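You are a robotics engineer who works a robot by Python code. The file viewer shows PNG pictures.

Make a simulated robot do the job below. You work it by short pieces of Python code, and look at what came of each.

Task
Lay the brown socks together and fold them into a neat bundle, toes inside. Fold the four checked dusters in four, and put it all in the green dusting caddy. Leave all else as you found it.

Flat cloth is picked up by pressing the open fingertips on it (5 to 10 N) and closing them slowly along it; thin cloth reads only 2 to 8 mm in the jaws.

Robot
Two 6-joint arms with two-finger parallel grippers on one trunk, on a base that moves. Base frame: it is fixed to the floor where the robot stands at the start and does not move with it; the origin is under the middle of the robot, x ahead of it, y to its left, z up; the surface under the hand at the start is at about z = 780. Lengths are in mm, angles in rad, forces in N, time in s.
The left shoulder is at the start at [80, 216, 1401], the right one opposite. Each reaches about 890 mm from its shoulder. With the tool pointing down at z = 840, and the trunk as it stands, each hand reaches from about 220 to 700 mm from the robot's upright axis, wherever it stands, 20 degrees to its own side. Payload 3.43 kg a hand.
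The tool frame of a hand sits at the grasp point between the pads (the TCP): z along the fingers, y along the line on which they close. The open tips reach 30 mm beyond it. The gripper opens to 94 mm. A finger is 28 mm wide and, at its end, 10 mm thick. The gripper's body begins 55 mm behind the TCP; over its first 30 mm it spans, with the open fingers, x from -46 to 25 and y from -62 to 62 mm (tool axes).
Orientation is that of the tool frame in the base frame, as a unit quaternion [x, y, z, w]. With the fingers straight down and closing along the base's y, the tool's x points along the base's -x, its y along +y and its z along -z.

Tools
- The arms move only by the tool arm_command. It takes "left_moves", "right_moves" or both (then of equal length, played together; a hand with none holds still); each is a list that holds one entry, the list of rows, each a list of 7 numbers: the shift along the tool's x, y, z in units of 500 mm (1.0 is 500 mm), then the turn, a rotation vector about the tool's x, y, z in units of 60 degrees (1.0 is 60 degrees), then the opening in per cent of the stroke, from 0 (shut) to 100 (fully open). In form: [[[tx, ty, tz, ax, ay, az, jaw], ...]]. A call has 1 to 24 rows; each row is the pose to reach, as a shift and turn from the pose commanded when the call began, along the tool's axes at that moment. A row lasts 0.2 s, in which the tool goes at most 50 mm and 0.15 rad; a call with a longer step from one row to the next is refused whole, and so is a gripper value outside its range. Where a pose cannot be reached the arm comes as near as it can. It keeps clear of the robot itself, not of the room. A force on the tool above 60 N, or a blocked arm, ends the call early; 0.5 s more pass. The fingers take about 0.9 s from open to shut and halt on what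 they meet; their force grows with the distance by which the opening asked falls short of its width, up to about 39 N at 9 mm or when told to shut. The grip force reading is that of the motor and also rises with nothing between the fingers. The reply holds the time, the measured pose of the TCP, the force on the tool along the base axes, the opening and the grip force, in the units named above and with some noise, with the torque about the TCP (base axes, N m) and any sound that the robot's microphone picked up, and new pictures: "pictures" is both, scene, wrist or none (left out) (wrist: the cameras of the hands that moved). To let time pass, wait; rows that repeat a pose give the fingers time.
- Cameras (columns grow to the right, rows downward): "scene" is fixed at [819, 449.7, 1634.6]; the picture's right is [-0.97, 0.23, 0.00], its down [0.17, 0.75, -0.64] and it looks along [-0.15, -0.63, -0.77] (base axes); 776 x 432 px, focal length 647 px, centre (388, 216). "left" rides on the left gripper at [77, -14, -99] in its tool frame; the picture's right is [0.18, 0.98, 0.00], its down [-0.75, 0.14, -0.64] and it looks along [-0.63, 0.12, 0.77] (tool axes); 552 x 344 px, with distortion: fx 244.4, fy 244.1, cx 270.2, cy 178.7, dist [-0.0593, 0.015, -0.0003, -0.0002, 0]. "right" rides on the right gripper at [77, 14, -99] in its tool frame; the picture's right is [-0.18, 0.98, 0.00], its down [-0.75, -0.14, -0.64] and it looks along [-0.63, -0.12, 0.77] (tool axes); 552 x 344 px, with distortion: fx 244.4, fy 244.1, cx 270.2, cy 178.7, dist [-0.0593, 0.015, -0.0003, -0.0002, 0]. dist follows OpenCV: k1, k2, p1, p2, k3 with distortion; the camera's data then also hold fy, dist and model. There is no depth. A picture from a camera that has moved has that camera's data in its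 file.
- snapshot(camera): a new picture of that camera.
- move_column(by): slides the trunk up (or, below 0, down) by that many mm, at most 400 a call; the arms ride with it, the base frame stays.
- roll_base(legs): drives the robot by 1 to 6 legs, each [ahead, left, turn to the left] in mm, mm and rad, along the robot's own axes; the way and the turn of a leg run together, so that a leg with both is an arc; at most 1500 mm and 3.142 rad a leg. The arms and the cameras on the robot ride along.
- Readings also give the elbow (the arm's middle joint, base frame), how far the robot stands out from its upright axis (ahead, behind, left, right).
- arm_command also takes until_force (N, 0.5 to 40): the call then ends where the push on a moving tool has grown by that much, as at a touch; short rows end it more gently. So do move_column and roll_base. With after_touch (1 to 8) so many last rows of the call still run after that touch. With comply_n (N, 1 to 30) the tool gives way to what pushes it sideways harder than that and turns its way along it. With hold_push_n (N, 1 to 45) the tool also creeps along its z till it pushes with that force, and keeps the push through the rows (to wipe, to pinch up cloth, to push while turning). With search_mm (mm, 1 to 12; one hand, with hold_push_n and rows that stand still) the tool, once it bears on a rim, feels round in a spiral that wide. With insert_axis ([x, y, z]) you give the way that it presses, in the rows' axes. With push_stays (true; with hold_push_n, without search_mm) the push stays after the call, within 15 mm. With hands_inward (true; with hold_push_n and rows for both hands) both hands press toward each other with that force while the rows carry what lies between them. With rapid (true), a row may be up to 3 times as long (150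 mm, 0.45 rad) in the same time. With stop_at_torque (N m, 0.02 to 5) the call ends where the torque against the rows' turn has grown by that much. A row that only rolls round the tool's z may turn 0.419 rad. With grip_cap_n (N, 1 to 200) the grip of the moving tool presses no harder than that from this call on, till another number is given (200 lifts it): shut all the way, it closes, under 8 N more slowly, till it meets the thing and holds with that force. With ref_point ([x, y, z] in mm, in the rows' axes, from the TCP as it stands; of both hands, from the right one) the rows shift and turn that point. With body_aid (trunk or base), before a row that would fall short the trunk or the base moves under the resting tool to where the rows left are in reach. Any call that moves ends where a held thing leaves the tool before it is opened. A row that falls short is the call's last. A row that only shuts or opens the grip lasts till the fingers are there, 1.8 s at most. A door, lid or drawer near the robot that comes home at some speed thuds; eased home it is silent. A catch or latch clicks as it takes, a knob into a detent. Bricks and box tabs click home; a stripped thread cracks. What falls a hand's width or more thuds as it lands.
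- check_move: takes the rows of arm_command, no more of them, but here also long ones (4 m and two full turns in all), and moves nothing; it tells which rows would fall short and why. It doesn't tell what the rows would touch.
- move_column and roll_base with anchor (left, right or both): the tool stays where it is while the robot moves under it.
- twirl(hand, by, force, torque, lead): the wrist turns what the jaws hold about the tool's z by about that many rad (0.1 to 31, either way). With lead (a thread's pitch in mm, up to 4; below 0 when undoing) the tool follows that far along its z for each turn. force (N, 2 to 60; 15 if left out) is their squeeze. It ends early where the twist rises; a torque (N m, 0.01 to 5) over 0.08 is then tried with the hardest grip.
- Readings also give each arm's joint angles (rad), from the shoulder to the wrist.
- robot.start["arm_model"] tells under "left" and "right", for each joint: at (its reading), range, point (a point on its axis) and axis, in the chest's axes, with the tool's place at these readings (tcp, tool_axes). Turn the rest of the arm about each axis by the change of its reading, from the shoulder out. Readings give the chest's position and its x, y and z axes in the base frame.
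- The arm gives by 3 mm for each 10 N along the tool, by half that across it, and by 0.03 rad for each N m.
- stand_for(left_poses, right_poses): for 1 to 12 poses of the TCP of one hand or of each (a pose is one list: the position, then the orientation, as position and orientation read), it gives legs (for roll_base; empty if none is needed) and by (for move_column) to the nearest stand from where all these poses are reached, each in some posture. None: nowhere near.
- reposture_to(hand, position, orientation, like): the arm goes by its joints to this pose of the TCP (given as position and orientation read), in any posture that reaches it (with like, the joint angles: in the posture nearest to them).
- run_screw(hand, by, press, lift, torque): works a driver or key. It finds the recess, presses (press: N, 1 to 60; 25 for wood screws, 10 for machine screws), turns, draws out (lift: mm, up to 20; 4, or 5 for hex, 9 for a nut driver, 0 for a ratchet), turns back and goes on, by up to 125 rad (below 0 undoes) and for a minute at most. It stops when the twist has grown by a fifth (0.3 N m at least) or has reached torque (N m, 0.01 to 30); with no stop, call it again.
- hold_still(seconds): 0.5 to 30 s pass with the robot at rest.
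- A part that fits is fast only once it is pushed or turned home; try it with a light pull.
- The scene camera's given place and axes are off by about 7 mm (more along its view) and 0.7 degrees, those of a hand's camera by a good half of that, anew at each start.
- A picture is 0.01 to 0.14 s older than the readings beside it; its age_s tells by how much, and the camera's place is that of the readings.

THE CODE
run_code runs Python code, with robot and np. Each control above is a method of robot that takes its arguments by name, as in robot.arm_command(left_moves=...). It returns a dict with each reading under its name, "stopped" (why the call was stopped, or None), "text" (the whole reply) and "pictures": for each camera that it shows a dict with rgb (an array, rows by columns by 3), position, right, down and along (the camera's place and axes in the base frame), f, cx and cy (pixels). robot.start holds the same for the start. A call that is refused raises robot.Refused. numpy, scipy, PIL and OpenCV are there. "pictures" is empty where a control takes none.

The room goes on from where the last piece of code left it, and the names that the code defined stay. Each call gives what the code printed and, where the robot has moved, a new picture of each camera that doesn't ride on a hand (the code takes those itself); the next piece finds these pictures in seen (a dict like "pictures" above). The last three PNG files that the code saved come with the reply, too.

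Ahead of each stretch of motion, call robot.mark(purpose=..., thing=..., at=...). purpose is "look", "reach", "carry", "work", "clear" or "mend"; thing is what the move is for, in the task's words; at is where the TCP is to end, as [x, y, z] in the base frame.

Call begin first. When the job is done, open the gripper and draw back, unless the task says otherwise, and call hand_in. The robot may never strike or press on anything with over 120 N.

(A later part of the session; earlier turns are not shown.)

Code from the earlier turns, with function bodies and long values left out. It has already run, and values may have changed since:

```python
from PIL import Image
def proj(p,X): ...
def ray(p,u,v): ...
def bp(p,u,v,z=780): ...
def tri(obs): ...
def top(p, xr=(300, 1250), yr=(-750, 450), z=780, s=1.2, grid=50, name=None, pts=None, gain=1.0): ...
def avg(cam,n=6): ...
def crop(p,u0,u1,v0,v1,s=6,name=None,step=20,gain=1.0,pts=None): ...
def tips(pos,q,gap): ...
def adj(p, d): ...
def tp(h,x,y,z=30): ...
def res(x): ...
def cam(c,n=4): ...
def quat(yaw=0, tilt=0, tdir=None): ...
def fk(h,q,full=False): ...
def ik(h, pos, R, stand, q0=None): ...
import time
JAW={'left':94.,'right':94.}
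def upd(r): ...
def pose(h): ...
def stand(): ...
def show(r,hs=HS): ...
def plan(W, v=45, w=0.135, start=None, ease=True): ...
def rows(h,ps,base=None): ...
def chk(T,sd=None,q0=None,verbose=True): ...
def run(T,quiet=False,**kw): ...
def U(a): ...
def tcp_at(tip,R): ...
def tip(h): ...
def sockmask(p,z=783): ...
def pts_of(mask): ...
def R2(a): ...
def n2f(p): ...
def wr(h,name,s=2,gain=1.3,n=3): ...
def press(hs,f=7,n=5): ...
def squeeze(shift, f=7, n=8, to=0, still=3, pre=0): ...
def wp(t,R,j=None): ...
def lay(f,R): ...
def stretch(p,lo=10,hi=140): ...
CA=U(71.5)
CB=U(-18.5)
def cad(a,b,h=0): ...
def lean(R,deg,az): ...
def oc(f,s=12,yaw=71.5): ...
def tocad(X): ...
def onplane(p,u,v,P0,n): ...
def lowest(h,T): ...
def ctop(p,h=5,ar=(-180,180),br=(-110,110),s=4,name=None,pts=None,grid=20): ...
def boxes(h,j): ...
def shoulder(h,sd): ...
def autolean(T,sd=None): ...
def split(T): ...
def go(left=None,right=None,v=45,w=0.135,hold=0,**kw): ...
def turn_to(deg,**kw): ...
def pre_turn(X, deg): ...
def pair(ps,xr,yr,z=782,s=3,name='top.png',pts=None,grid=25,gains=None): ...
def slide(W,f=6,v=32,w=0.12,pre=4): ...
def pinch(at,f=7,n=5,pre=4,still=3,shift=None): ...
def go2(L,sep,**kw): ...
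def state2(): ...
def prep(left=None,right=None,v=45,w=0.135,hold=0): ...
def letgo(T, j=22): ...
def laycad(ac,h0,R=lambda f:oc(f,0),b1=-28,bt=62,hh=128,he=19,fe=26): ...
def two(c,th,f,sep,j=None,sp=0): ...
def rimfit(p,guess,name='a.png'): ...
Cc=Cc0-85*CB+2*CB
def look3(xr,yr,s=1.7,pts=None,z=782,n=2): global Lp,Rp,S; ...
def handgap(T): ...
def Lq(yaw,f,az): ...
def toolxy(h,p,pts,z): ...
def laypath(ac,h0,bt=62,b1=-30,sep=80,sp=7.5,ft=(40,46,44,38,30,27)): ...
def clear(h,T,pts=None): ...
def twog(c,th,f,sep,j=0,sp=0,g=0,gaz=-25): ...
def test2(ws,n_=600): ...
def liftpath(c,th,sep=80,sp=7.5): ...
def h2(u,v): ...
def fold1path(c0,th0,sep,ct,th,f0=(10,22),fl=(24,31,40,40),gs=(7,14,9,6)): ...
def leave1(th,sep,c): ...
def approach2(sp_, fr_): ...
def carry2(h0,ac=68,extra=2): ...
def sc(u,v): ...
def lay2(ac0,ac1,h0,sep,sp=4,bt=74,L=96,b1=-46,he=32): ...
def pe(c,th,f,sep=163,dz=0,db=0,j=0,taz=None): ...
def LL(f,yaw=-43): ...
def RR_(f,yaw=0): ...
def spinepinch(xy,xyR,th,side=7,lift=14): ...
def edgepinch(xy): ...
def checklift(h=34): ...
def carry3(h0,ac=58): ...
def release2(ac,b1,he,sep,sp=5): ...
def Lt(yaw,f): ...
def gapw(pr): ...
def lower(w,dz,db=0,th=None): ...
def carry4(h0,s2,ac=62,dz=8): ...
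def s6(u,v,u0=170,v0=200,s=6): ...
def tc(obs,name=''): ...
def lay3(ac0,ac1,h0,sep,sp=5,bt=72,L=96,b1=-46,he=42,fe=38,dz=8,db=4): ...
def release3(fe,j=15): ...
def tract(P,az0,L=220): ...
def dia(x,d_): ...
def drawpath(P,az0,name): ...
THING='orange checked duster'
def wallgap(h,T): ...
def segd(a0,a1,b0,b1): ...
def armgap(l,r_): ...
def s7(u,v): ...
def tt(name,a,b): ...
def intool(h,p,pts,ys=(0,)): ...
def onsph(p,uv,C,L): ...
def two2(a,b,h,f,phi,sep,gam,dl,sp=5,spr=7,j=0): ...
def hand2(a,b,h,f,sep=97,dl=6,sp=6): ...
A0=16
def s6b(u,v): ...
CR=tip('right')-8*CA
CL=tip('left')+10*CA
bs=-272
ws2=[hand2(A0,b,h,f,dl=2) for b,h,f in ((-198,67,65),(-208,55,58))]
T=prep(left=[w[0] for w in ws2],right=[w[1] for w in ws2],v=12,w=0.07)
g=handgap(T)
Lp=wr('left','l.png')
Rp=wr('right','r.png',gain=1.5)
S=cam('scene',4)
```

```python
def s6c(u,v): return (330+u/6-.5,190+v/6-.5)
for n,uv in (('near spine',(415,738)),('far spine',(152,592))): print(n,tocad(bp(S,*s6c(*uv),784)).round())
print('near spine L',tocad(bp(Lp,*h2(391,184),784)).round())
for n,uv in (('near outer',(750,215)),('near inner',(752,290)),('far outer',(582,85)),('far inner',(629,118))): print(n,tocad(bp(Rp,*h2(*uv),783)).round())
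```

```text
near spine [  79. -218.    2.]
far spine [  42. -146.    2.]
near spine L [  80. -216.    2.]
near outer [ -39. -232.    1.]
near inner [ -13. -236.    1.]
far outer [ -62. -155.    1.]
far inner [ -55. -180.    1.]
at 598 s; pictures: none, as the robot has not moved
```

```python
ws2=[hand2(A0,b,h,f,dl=0.1) for b,h,f in ((-206,54,32),(-196,42,4))]
T=prep(left=[w[0] for w in ws2],right=[w[1] for w in ws2],v=14,w=0.11); g=handgap(T); print(g); assert g[0]>3
robot.mark(purpose='mend',thing=THING,at=list(map(float,ws2[-1][0][0])))
r=run(T); time.sleep(0.4)
print(tocad(tip('left')).round(),tocad(tip('right')).round())
Lp=wr('left','l.png'); Rp=wr('right','r.png',gain=1.5)
S=cam('scene',4); crop(S,330,480,190,340,s=6,name='c.png',step=0,gain=1.4)
```

```text
left 10 rows; worst ik 0.0 at 4 last 0.0 min elbow z 924 max dq 0.15 end q [-0.32  0.56  0.    1.31  0.09 -1.78 -1.34]
right 10 rows; worst ik 0.0 at 3 last 0.0 min elbow z 922 max dq 0.14 end q [-0.23  0.47  0.    1.46  0.08 -1.83 -1.21]
   left rim (79.7, 'body', 9) low (833.7, 'body', 0)
   right rim (79.7, 'body', 9) low (835.1, 'body', 0)
(23.3, 'back', 3)
t 600.5 stopped: None chest [  83.5   39.3  -12.1 1285.2]
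  left [677.5, -63.5, 853.9] F [0.7, -0.6, -1.4] gap 3.4 gf 38.9 q [-0.321, 0.56, 0.0, 1.312, 0.086, -1.784, -1.337] el [400.0, 120.0, 998.0]
  right [644.6, -161.2, 853.9] F [-0.7, 0.4, 0.4] gap 4.1 gf 38.9 q [-0.232, 0.473, 0.0, 1.461, 0.08, -1.831, -1.204] el [314.0, -184.0, 979.0]
  | left joints allow a turn about the tool's z of: [1.571, -4.189] | right joints allow a turn about the tool's z of: [4.189, -1.745]
[  65. -195.   42.] [ -32. -196.   42.]
at 601 s; pictures: scene, l.png, r.png, c.png
```

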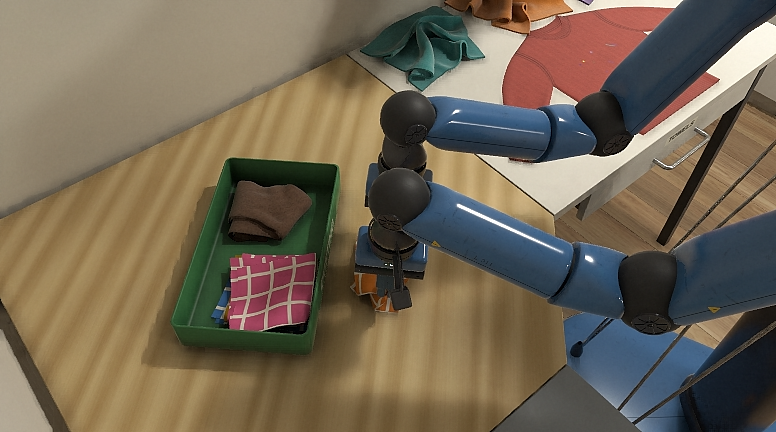

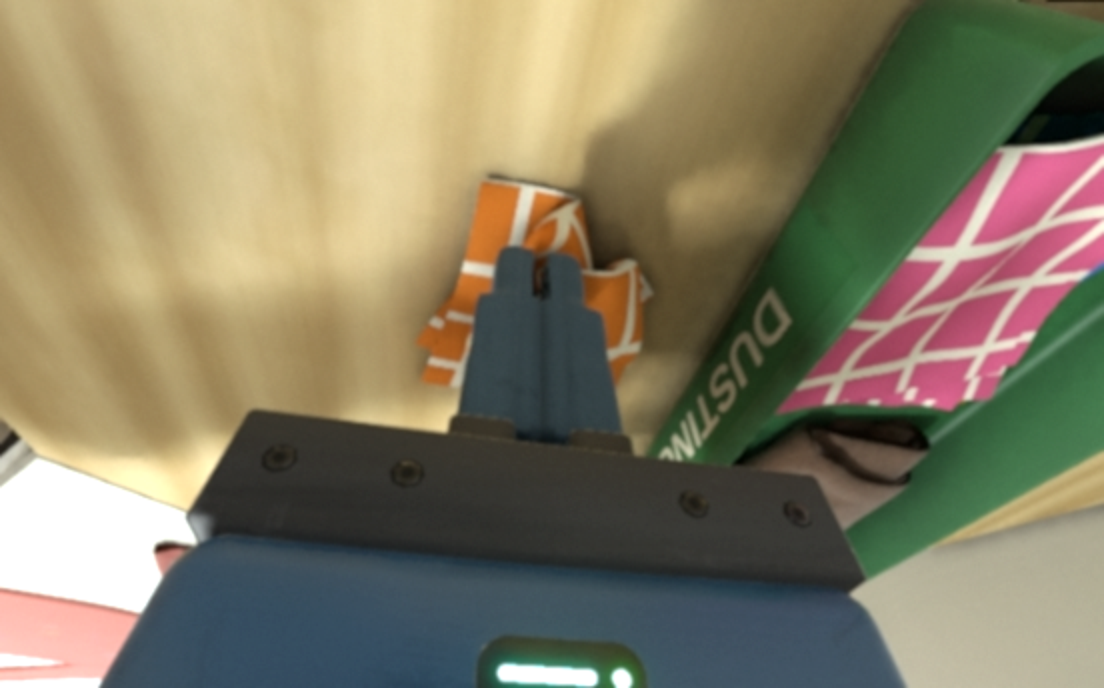

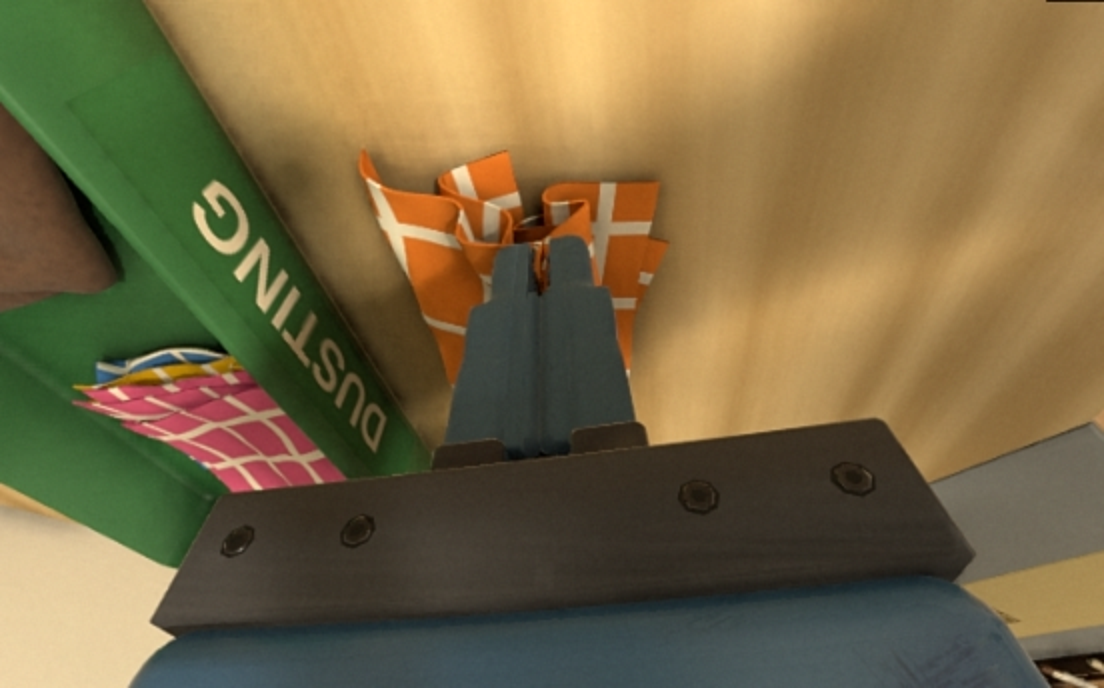

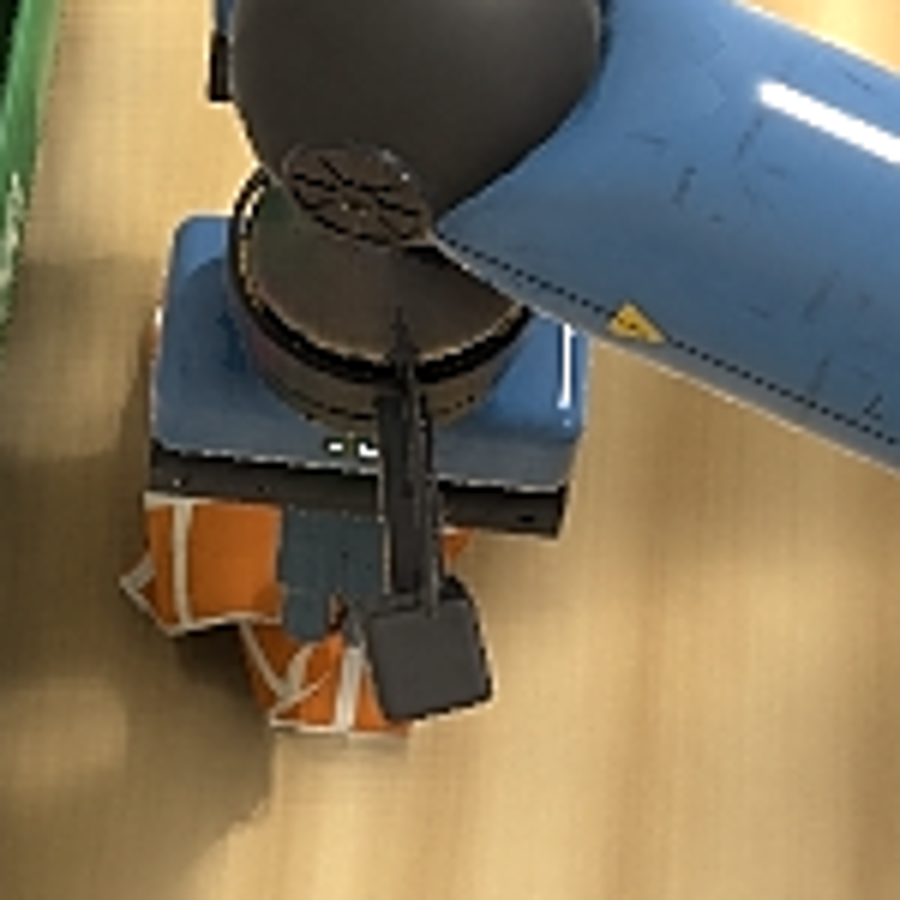

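```python
def hand3(aL,bL,aR,bR,h,j,f=2,sp=3):
    th=-18.5
    return wp(cad(aL,bL,h),lean(lean(quat(th-90),sp,th-90),f,th),j),wp(cad(aR,bR,h),lean(lean(quat(th+90),sp,th+90),f,th),j)
ws2=[hand3(65,-186,-32,-186,58,16,4,5),hand3(66,-176,-32,-176,84,16,6,5),hand3(68,-215,-28,-222,88,14,7,4)]
T=letgo(prep(left=[w[0] for w in ws2],right=[w[1] for w in ws2],v=[14,18,26],w=0.11),14); g=handgap(T); print(g); assert g[0]>3
robot.mark(purpose='mend',thing=THING,at=list(map(float,ws2[-1][0][0])))
r=run(T); time.sleep(0.5)
Lp=wr('left','l.png'); Rp=wr('right','r.png',gain=1.5)
S=cam('scene',4); crop(S,330,480,190,340,s=6,name='c.png',step=0,gain=1.4)
```

```text
left 6 rows; worst ik 0.0 at 1 last 0.0 min elbow z 988 max dq 0.1 end q [-0.34  0.51  0.    1.54  0.04 -1.92 -1.33]
right 6 rows; worst ik 0.0 at 1 last 0.0 min elbow z 971 max dq 0.1 end q [-0.28  0.43  0.    1.68  0.02 -1.97 -1.17]
   left rim (61.4, 'fing', 2) low (893.9, 'carr', 0)
   right rim (61.4, 'fing', 2) low (893.8, 'carr', 0)
(16.1, 'back', 6)
t 607.4 stopped: None chest [  84.    39.3  -12.1 1285.2]
  left [658.2, -54.2, 899.2] F [0.3, -1.9, -1.4] gap 14.3 gf 0.1 q [-0.34, 0.51, 0.0, 1.546, 0.047, -1.922, -1.332] el [385.0, 124.0, 987.1]
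  right [619.7, -148.4, 899.6] F [-0.3, 1.2, 0.3] gap 13.9 gf 0.2 q [-0.281, 0.431, 0.0, 1.681, 0.024, -1.974, -1.173] el [301.0, -175.0, 972.0]
  | left joints allow a turn about the tool's z of: [1.571, -2.618] | right joints allow a turn about the tool's z of: [2.618, -1.745]
at 607 s; pictures: scene, l.png, r.png, c.png
```

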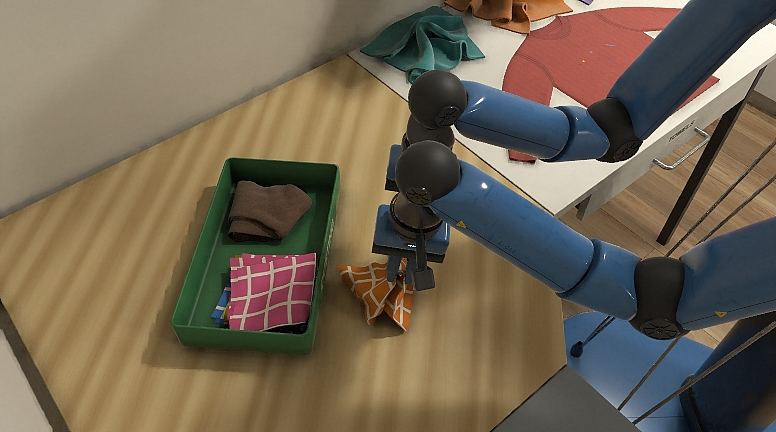

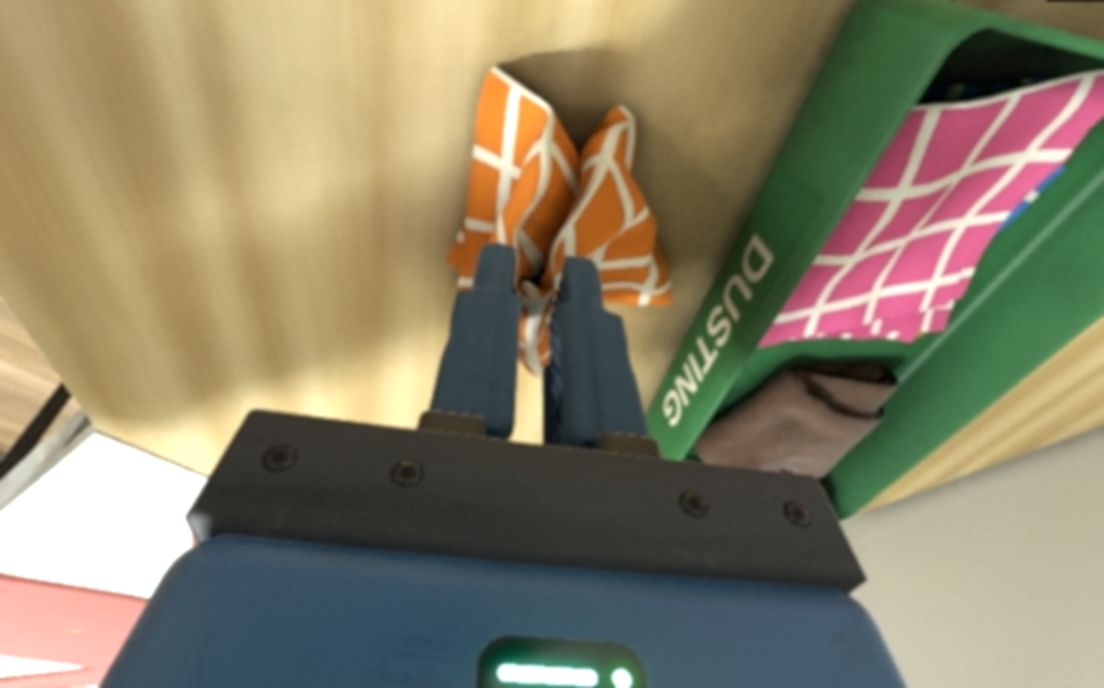

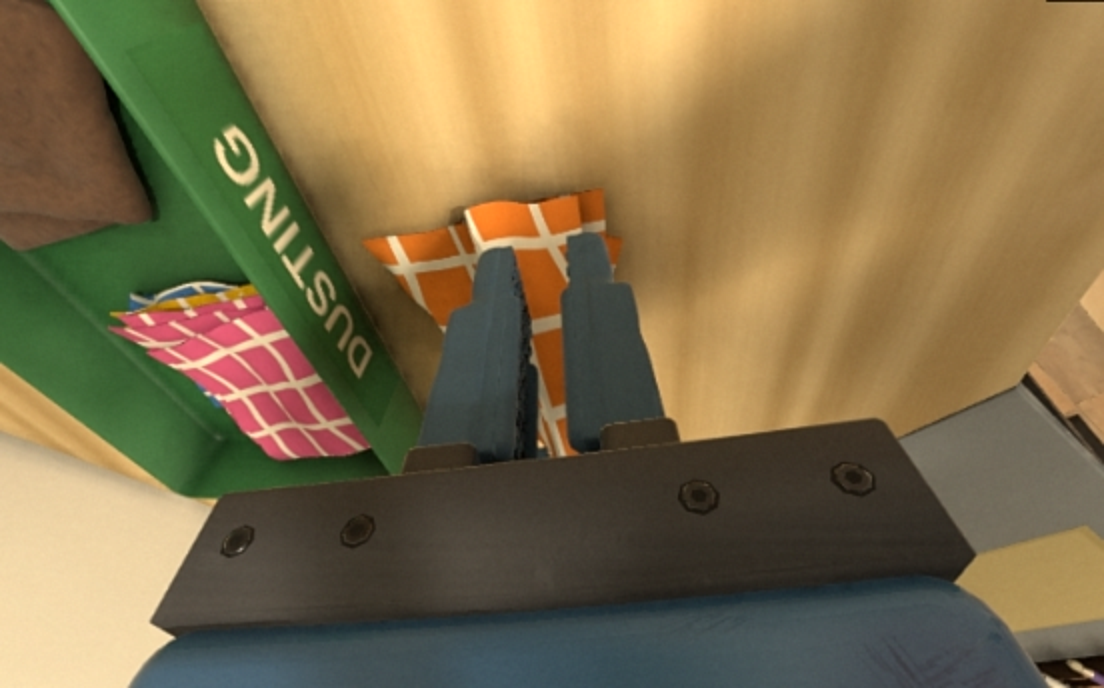

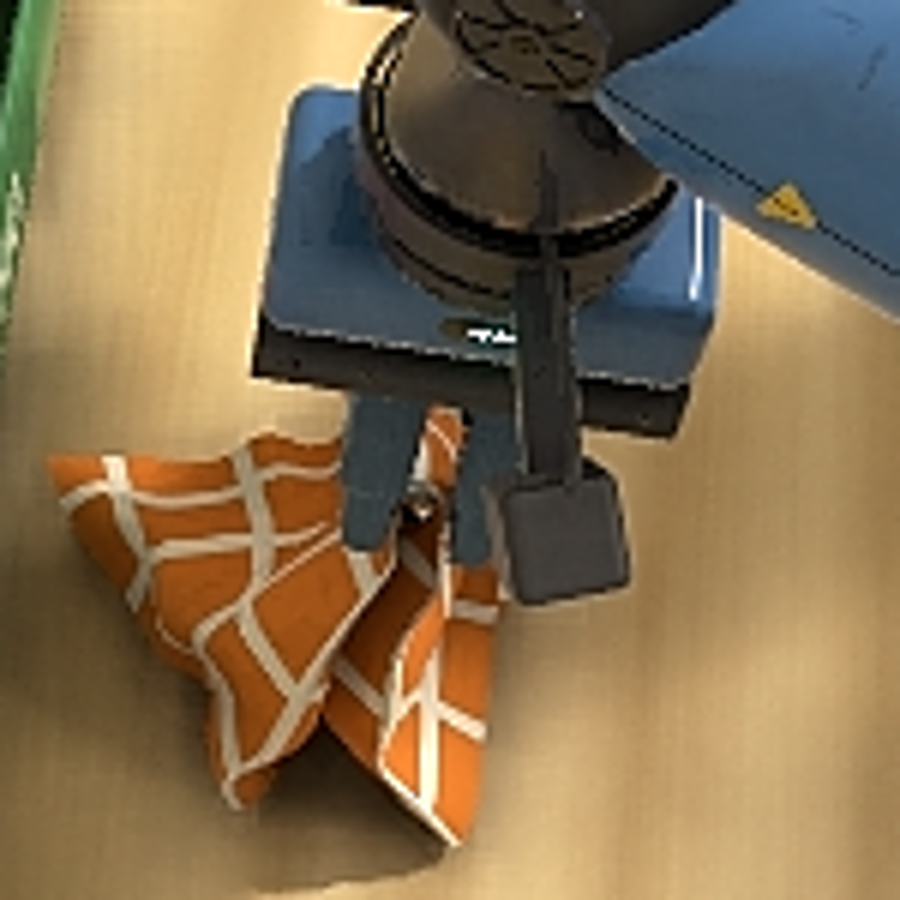

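```python
tc([(Lp,*h2(494,68)),(S,*s6c(455,845))],'near spine corner')
tc([(Lp,*h2(622,106)),(S,*s6c(235,808))],'far spine corner')
tc([(Lp,*h2(672,305)),(S,*s6c(50,457)),(Rp,*h2(363,241))],'far outer free')
for n,uv in (('near outer',(604,188)),('near inner',(624,238)),('fold free end',(468,209))): print(n,tocad(bp(Rp,*h2(*uv),783)).round())
print(tocad(tip('left')).round(),tocad(tip('right')).round())
crop(Rp,170,330,80,200,s=7,name='c3.png',step=0,gain=1.5)
crop(Lp,210,350,20,200,s=6,name='c2.png',step=0,gain=1.4)
```

```text
near spine corner [ 109. -229.    3.] [0.7 0.7]
far spine corner [ 103. -174.    0.] [0.2 0.2]
far outer free [  -1. -112.   -1.] [1.1 1.3 0.6]
near outer [ -14. -236.    1.]
near inner [  12. -243.    1.]
fold free end [ -12. -172.    1.]
[  69. -215.   87.] [ -29. -222.   88.]
at 607 s; pictures: c3.png, c2.png
```

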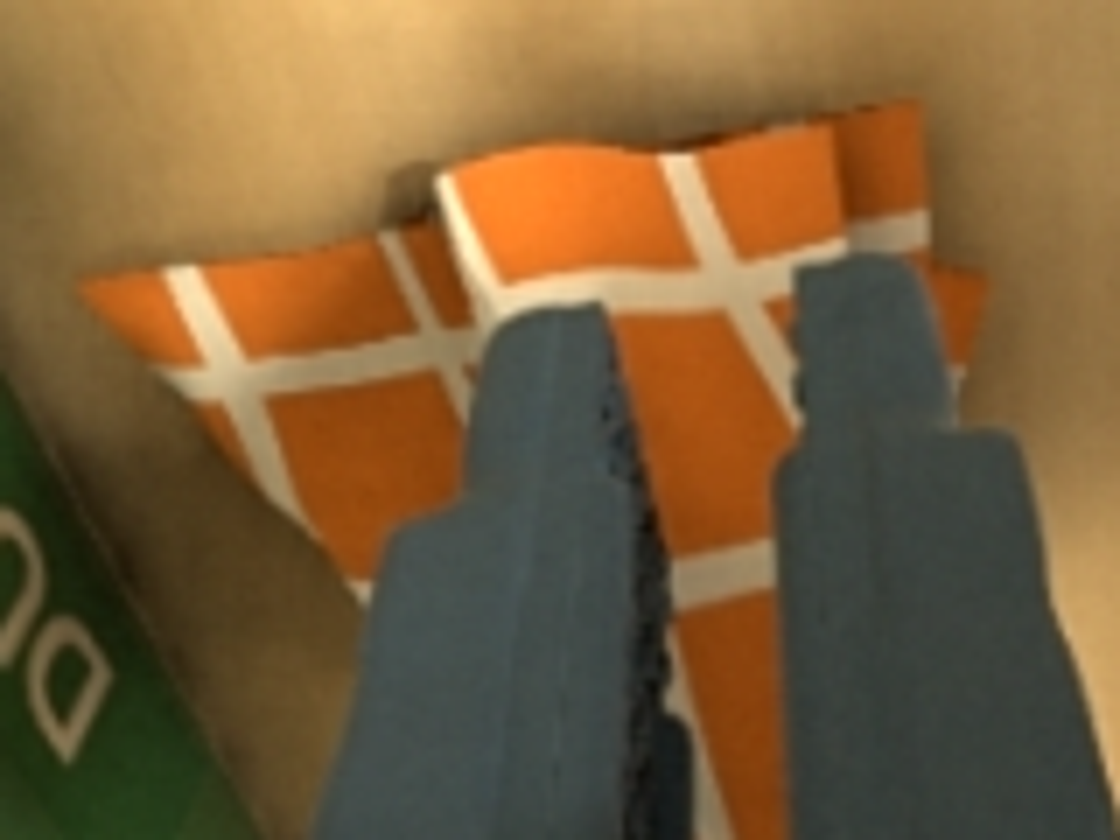

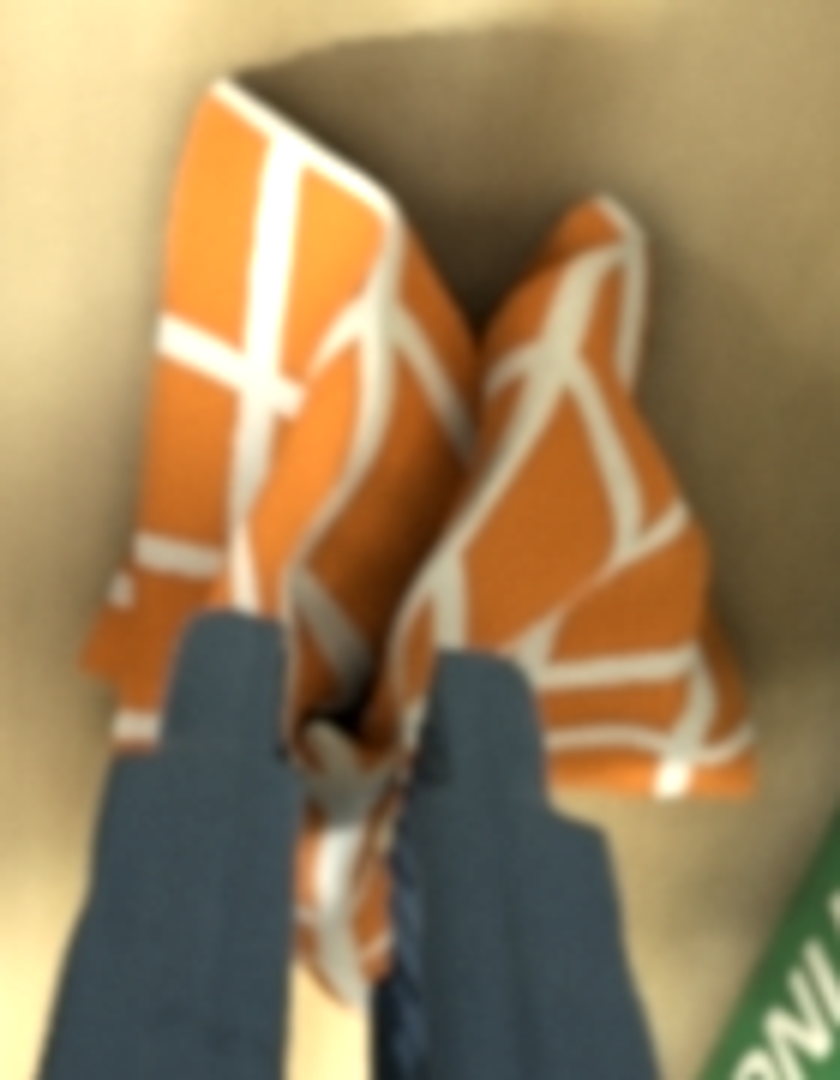

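```python
th=-18.5
def one(h,a,b,hh,j,f=0,sp=0):
    return wp(cad(a,b,hh),lean(lean(quat(th+(-90 if h=='left' else 90)),sp,th+(-90 if h=='left' else 90)),f,th),j)
WL=[one('left',85,-216,90,40,7,7),one('left',120,-228,70,34,5,10),one('left',108,-232,24,6,1,9)]
WR=[one('right',-20,-236,80,12,6,5),one('right',5,-246,52,8,4,6),one('right',14,-244,24,6,1,7)]
T=prep(left=WL,right=WR,v=[16,24,22],w=0.11)
T={'left':[(*pose('left'),40)]+T['left'],'right':[(*pose('right'),14)]+T['right']}
T['left']=[(p,R,40 if i<4 else j) for i,(p,R,j) in enumerate(T['left'])]
g=handgap(T); print(g,[round(x[2]) for x in T['left']]); assert g[0]>3
robot.mark(purpose='mend',thing=THING,at=list(map(float,WL[-1][0])))
r=run(T); time.sleep(0.5)
print(tocad(tip('left')).round(),tocad(tip('right')).round())
Lp=wr('left','l.png'); Rp=wr('right','r.png',gain=1.5)
S=cam('scene',4); crop(S,320,470,200,350,s=6,name='c.png',step=0,gain=1.4)
```

```text
left 7 rows; worst ik 0.0 at 1 last 0.0 min elbow z 975 max dq 0.06 end q [-0.22  0.45  0.    1.43  0.16 -1.85 -1.42]
right 7 rows; worst ik 0.0 at 5 last 0.0 min elbow z 965 max dq 0.05 end q [-0.34  0.41  0.    1.5   0.11 -1.84 -1.09]
   left rim (87.6, 'body', 6) low (869.2, 'carr', 6)
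   right rim (98.8, 'body', 6) low (870.3, 'carr', 6)
(17.8, 'back', 0) [40, 40, 40, 40, 32, 19, 9, 6]
t 610.3 stopped: None chest [  83.7   39.4  -12.1 1285.2]
  left [658.5, -10.6, 836.0] F [1.2, -1.7, -0.5] gap 5.1 gf 0.1 q [-0.227, 0.452, 0.0, 1.436, 0.154, -1.845, -1.415] el [380.0, 153.0, 975.0]
  right [614.9, -102.8, 835.4] F [-1.3, 1.1, 1.5] gap 7.8 gf 0.0 q [-0.342, 0.41, 0.0, 1.503, 0.099, -1.838, -1.086] el [293.0, -165.0, 968.0]
  | left joints allow a turn about the tool's z of: [1.571, -4.363] | right joints allow a turn about the tool's z of: [4.014, -1.92]
[ 108. -232.   24.] [  14. -244.   24.]
at 610 s; pictures: scene, l.png, r.png, c.png
```

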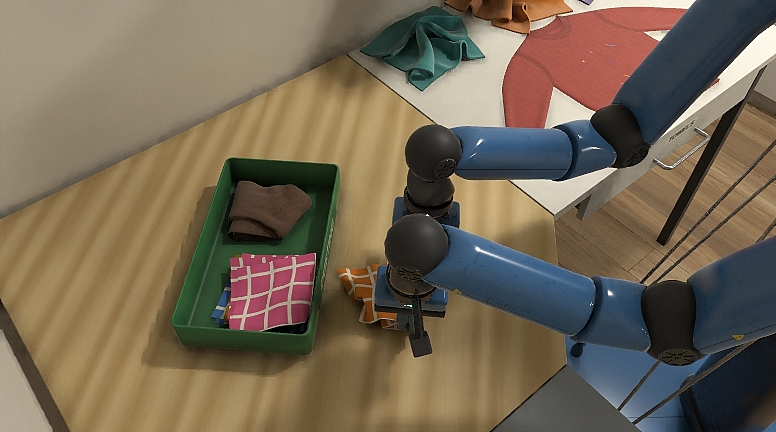

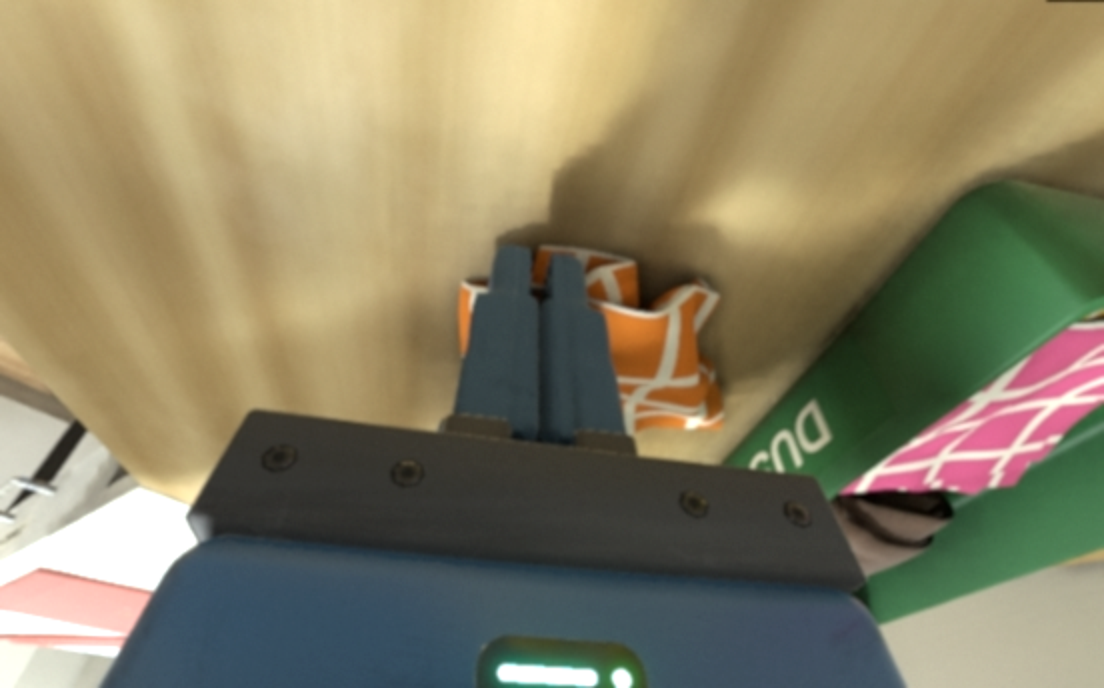

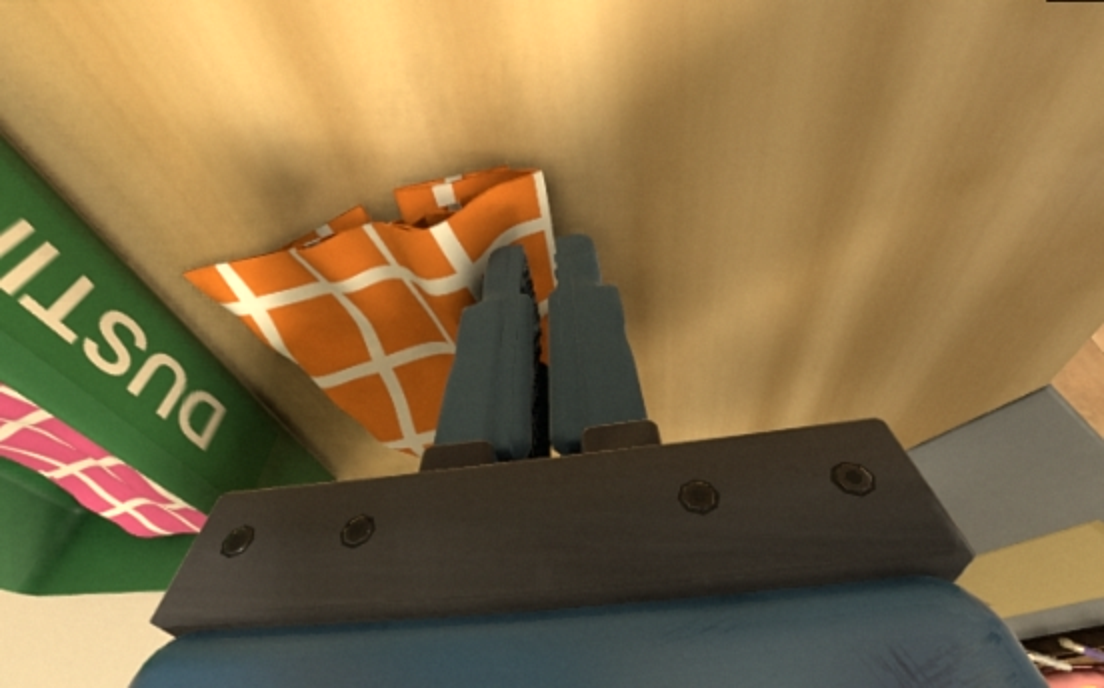

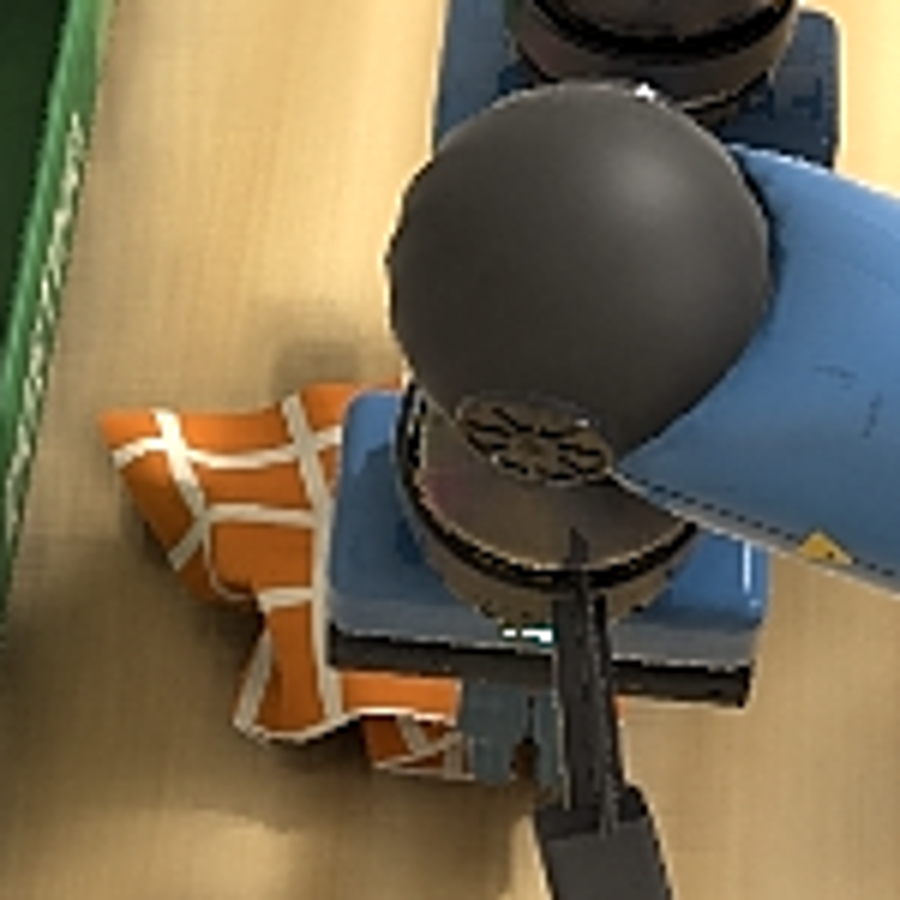

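```python
def s6d(u,v): return (320+u/6-.5,200+v/6-.5)
for n,uv in (('corner',(540,246)),('spine kink',(637,263))): print(n,tocad(bp(Lp,*h2(*uv),784)).round())
tc([(Lp,*h2(637,263)),(S,*s6d(372,767))],'kink')
tc([(Lp,*h2(640,311)),(S,*s6d(350,713))],'top spine')
tc([(Lp,*h2(719,296)),(S,*s6d(236,722))],'far corner')
for z in (790,800): print(z,[tocad(bp(Lp,*h2(*uv),z)).round() for uv in ((460,283),(590,303))], tocad(bp(Rp,*h2(540,171),z)).round())
crop(Lp,220,370,110,225,s=8,name='c2.png',step=0,gain=1.4)
crop(Rp,85,300,70,235,s=5,name='c3.png',step=0,gain=1.4)
```

```text
corner [ 109. -229.    2.]
spine kink [ 108. -193.    2.]
kink [ 109. -194.    5.] [0.3 0.3]
top spine [  98. -189.   14.] [1.9 1.9]
far corner [ 101. -159.    6.] [0.6 0.6]
790 [array([  92., -255.,    8.]), array([  91., -207.,    8.])] [ -12. -246.    8.]
800 [array([ 100., -254.,   18.]), array([ 100., -209.,   18.])] [ -17. -247.   18.]
at 610 s; pictures: c2.png, c3.png
```

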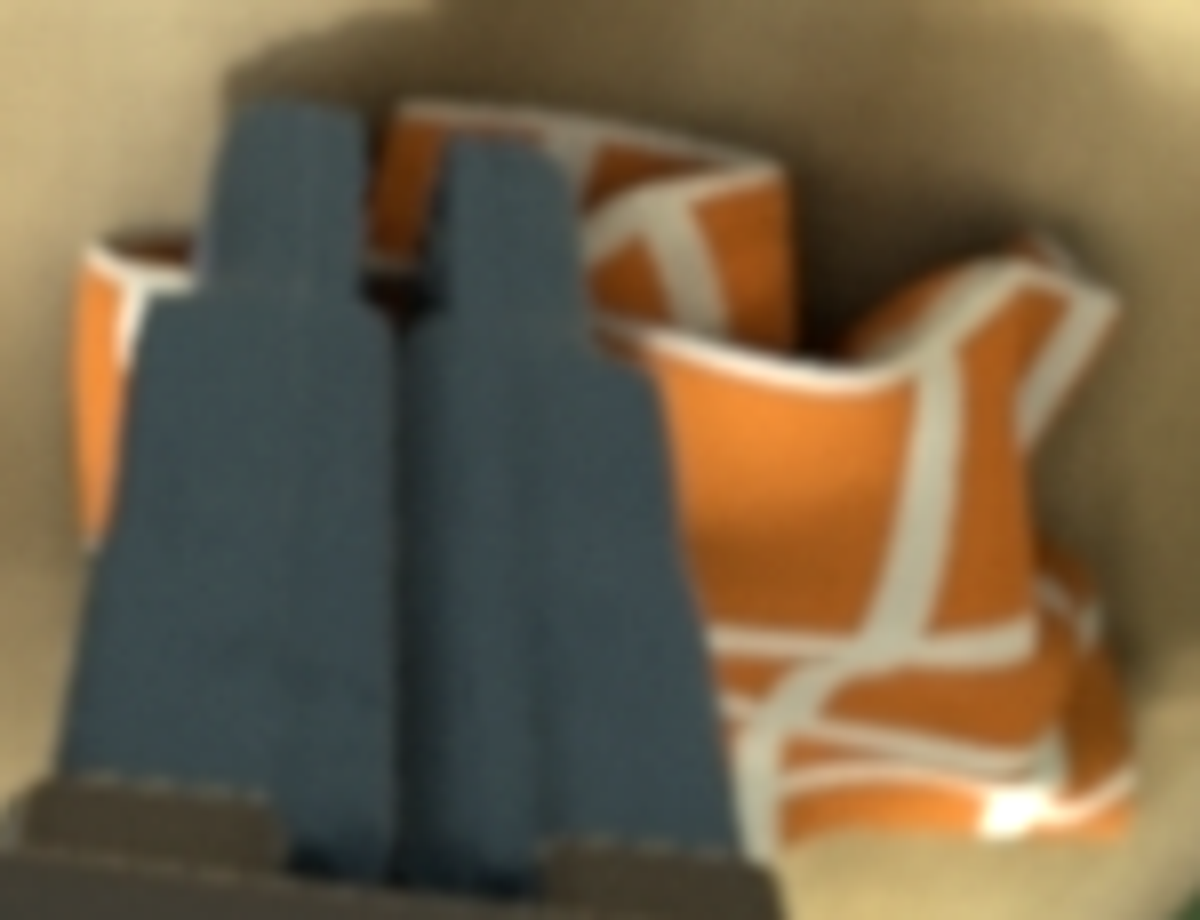

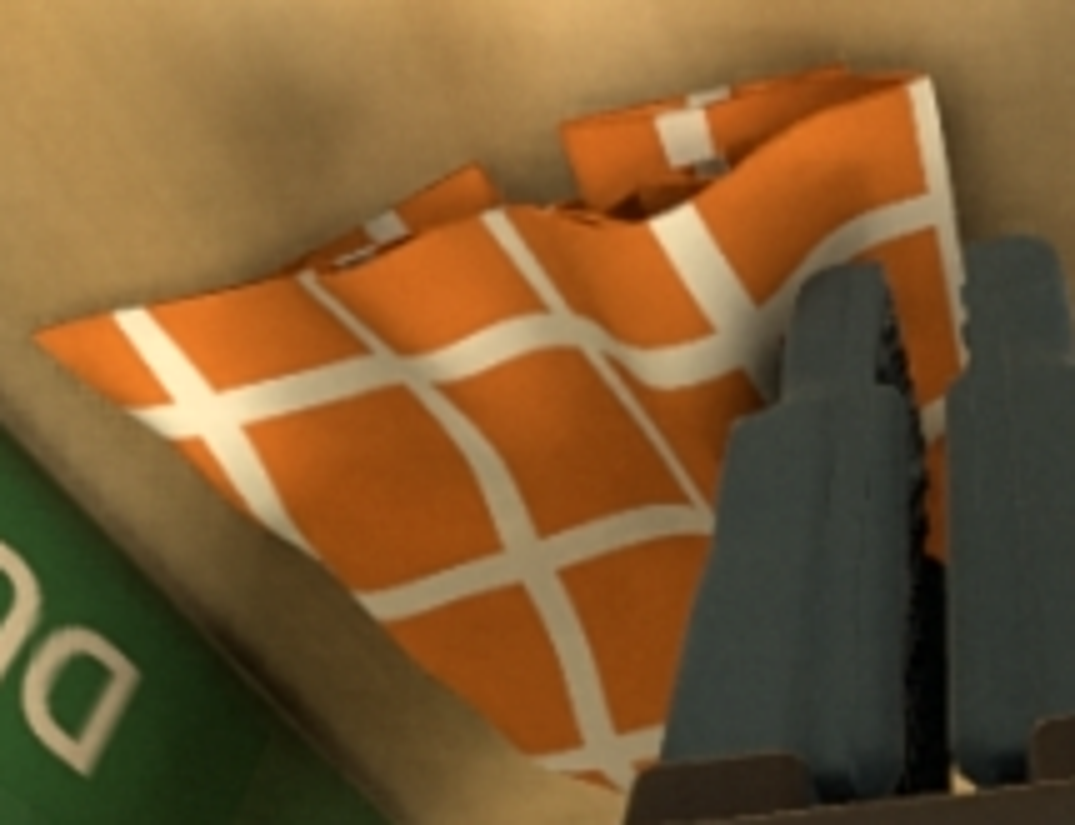

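```python
S=cam('scene',3)
Lp=wr('left','L.png',gain=1.1); Rp=wr('right','R.png',gain=1.5)
Image.fromarray(S['rgb']).resize((1552,864),Image.BICUBIC).save('S.png')
print(tocad(tip('left')),tocad(tip('right')),JAW,Cc,CA,CB)
```

```text
[ 107.55 -231.77   24.36] [  14.4  -243.76   23.62] {'left': 6.0, 'right': 6.0} [ 843.29 -190.66  782.  ] [0.32 0.95 0.  ] [ 0.95 -0.32  0.  ]
at 610 s; pictures: L.png, R.png, S.png
```

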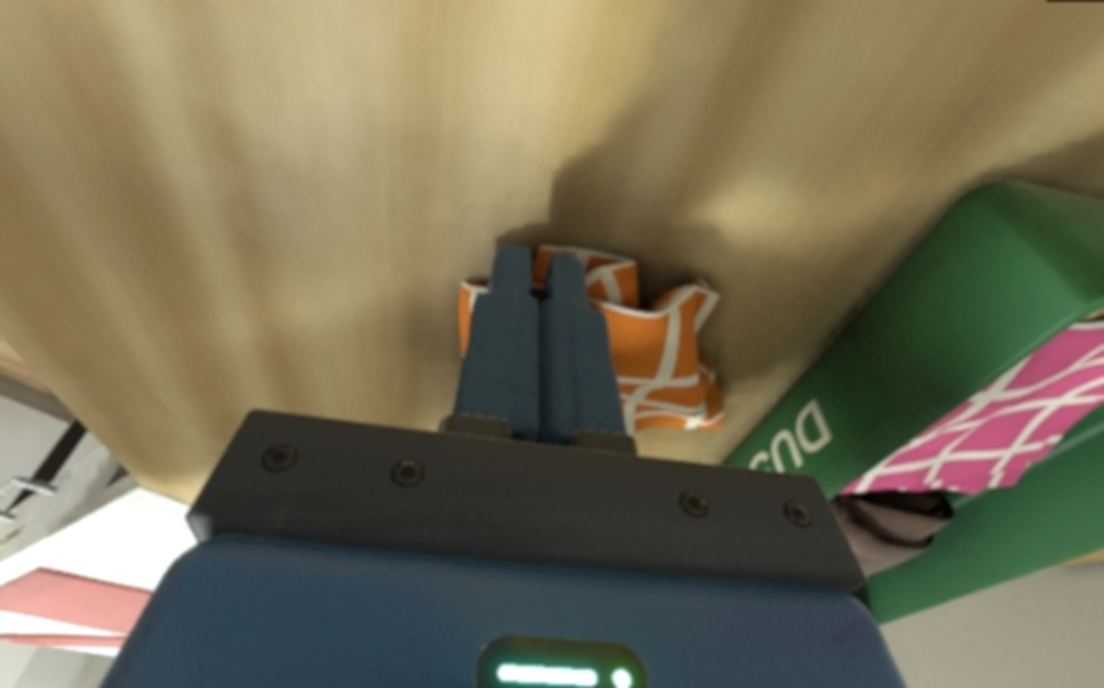

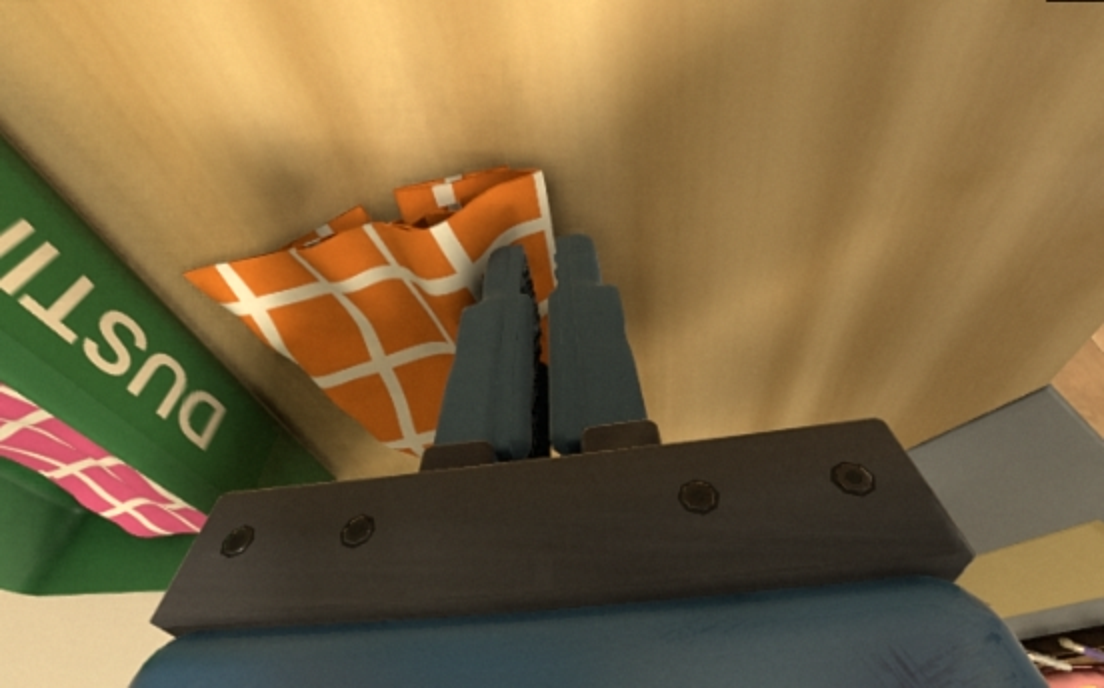

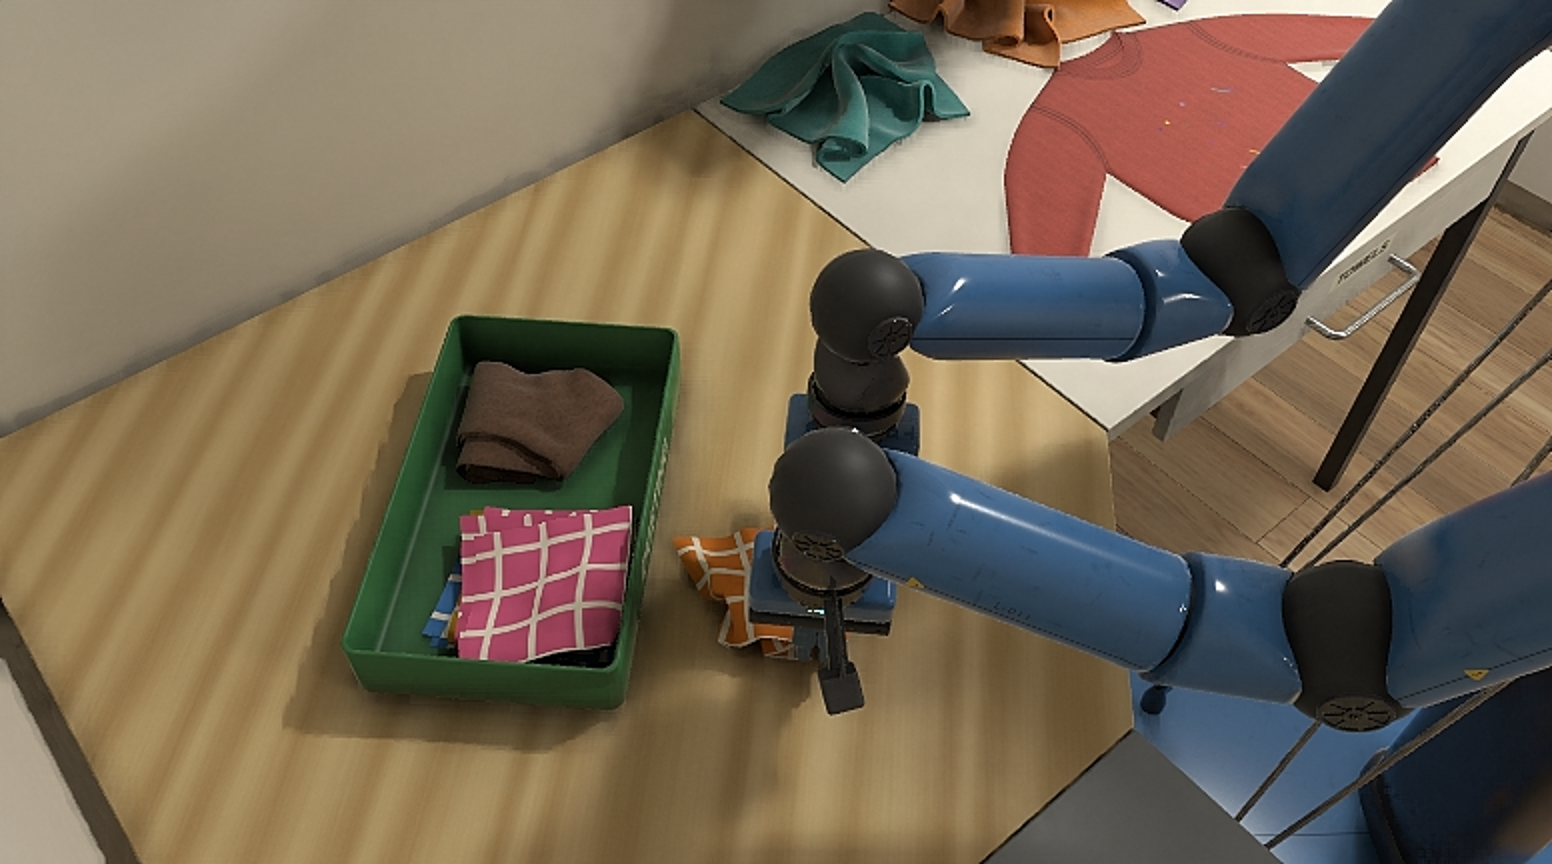

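```python
print(boxes('left',6))
print(th)
robot.mark(purpose='mend',thing=THING,at=list(map(float,cad(110,-228,36))))
T=prep(left=[one('left',111,-230,15,6,0,3),one('left',110,-228,8,6,0,1)],right=[one('right',2,-255,38,6,0,8),one('right',-8,-275,48,6,0,9)],v=18)
print(handgap(T),len(T['left']))
run(T)
Lp=wr('left','L.png',gain=1.1); Rp=wr('right','R.png',gain=1.5)
S=cam('scene',3); crop(S,320,470,230,380,s=6,name='S.png',gain=1.3,step=0)
```

```text
{'fing': ([-14, -19.0, -40], [14, 19.0, 30]), 'carr': ([-18, -29.0, -58], [22, 29.0, -38]), 'body': ([-25, -62, -125], [27, 62, -55]), 'back': ([-46, -25, -105], [-20, 25, -55]), 'cam': ([55, -36, -128], [105, 8, -82]), 'wrist': ([-50, -50, -255], [50, 50, -125])}
-18.5
left 4 rows; worst ik 0.0 at 0 last 0.0 min elbow z 977 max dq 0.06 end q [-0.28  0.48  0.    1.34  0.02 -1.82 -1.4 ]
right 4 rows; worst ik 0.0 at 1 last 0.0 min elbow z 955 max dq 0.07 end q [-0.3   0.33  0.    1.7   0.16 -1.96 -1.09]
   left rim (77.3, 'body', 3) low (857.6, 'carr', 3)
   right rim (104.4, 'body', 0) low (876.4, 'carr', 0)
(30.3, 'back', 0) 4
t 611.5 stopped: None chest [  83.6   39.4  -12.1 1285.2]
  left [662.0, -13.3, 819.6] F [1.3, -0.4, 0.4] gap 5.1 gf 0.2 q [-0.279, 0.478, 0.0, 1.346, 0.021, -1.819, -1.4] el [383.0, 140.0, 981.0]
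  right [578.2, -115.7, 859.2] F [-0.4, -0.7, -0.7] gap 7.8 gf 0.1 q [-0.305, 0.332, 0.0, 1.698, 0.152, -1.965, -1.087] el [269.0, -174.0, 955.0]
  | left joints allow a turn about the tool's z of: [1.571, -4.363] | right joints allow a turn about the tool's z of: [4.014, -1.92]
at 612 s; pictures: scene, L.png, R.png, S.png
```

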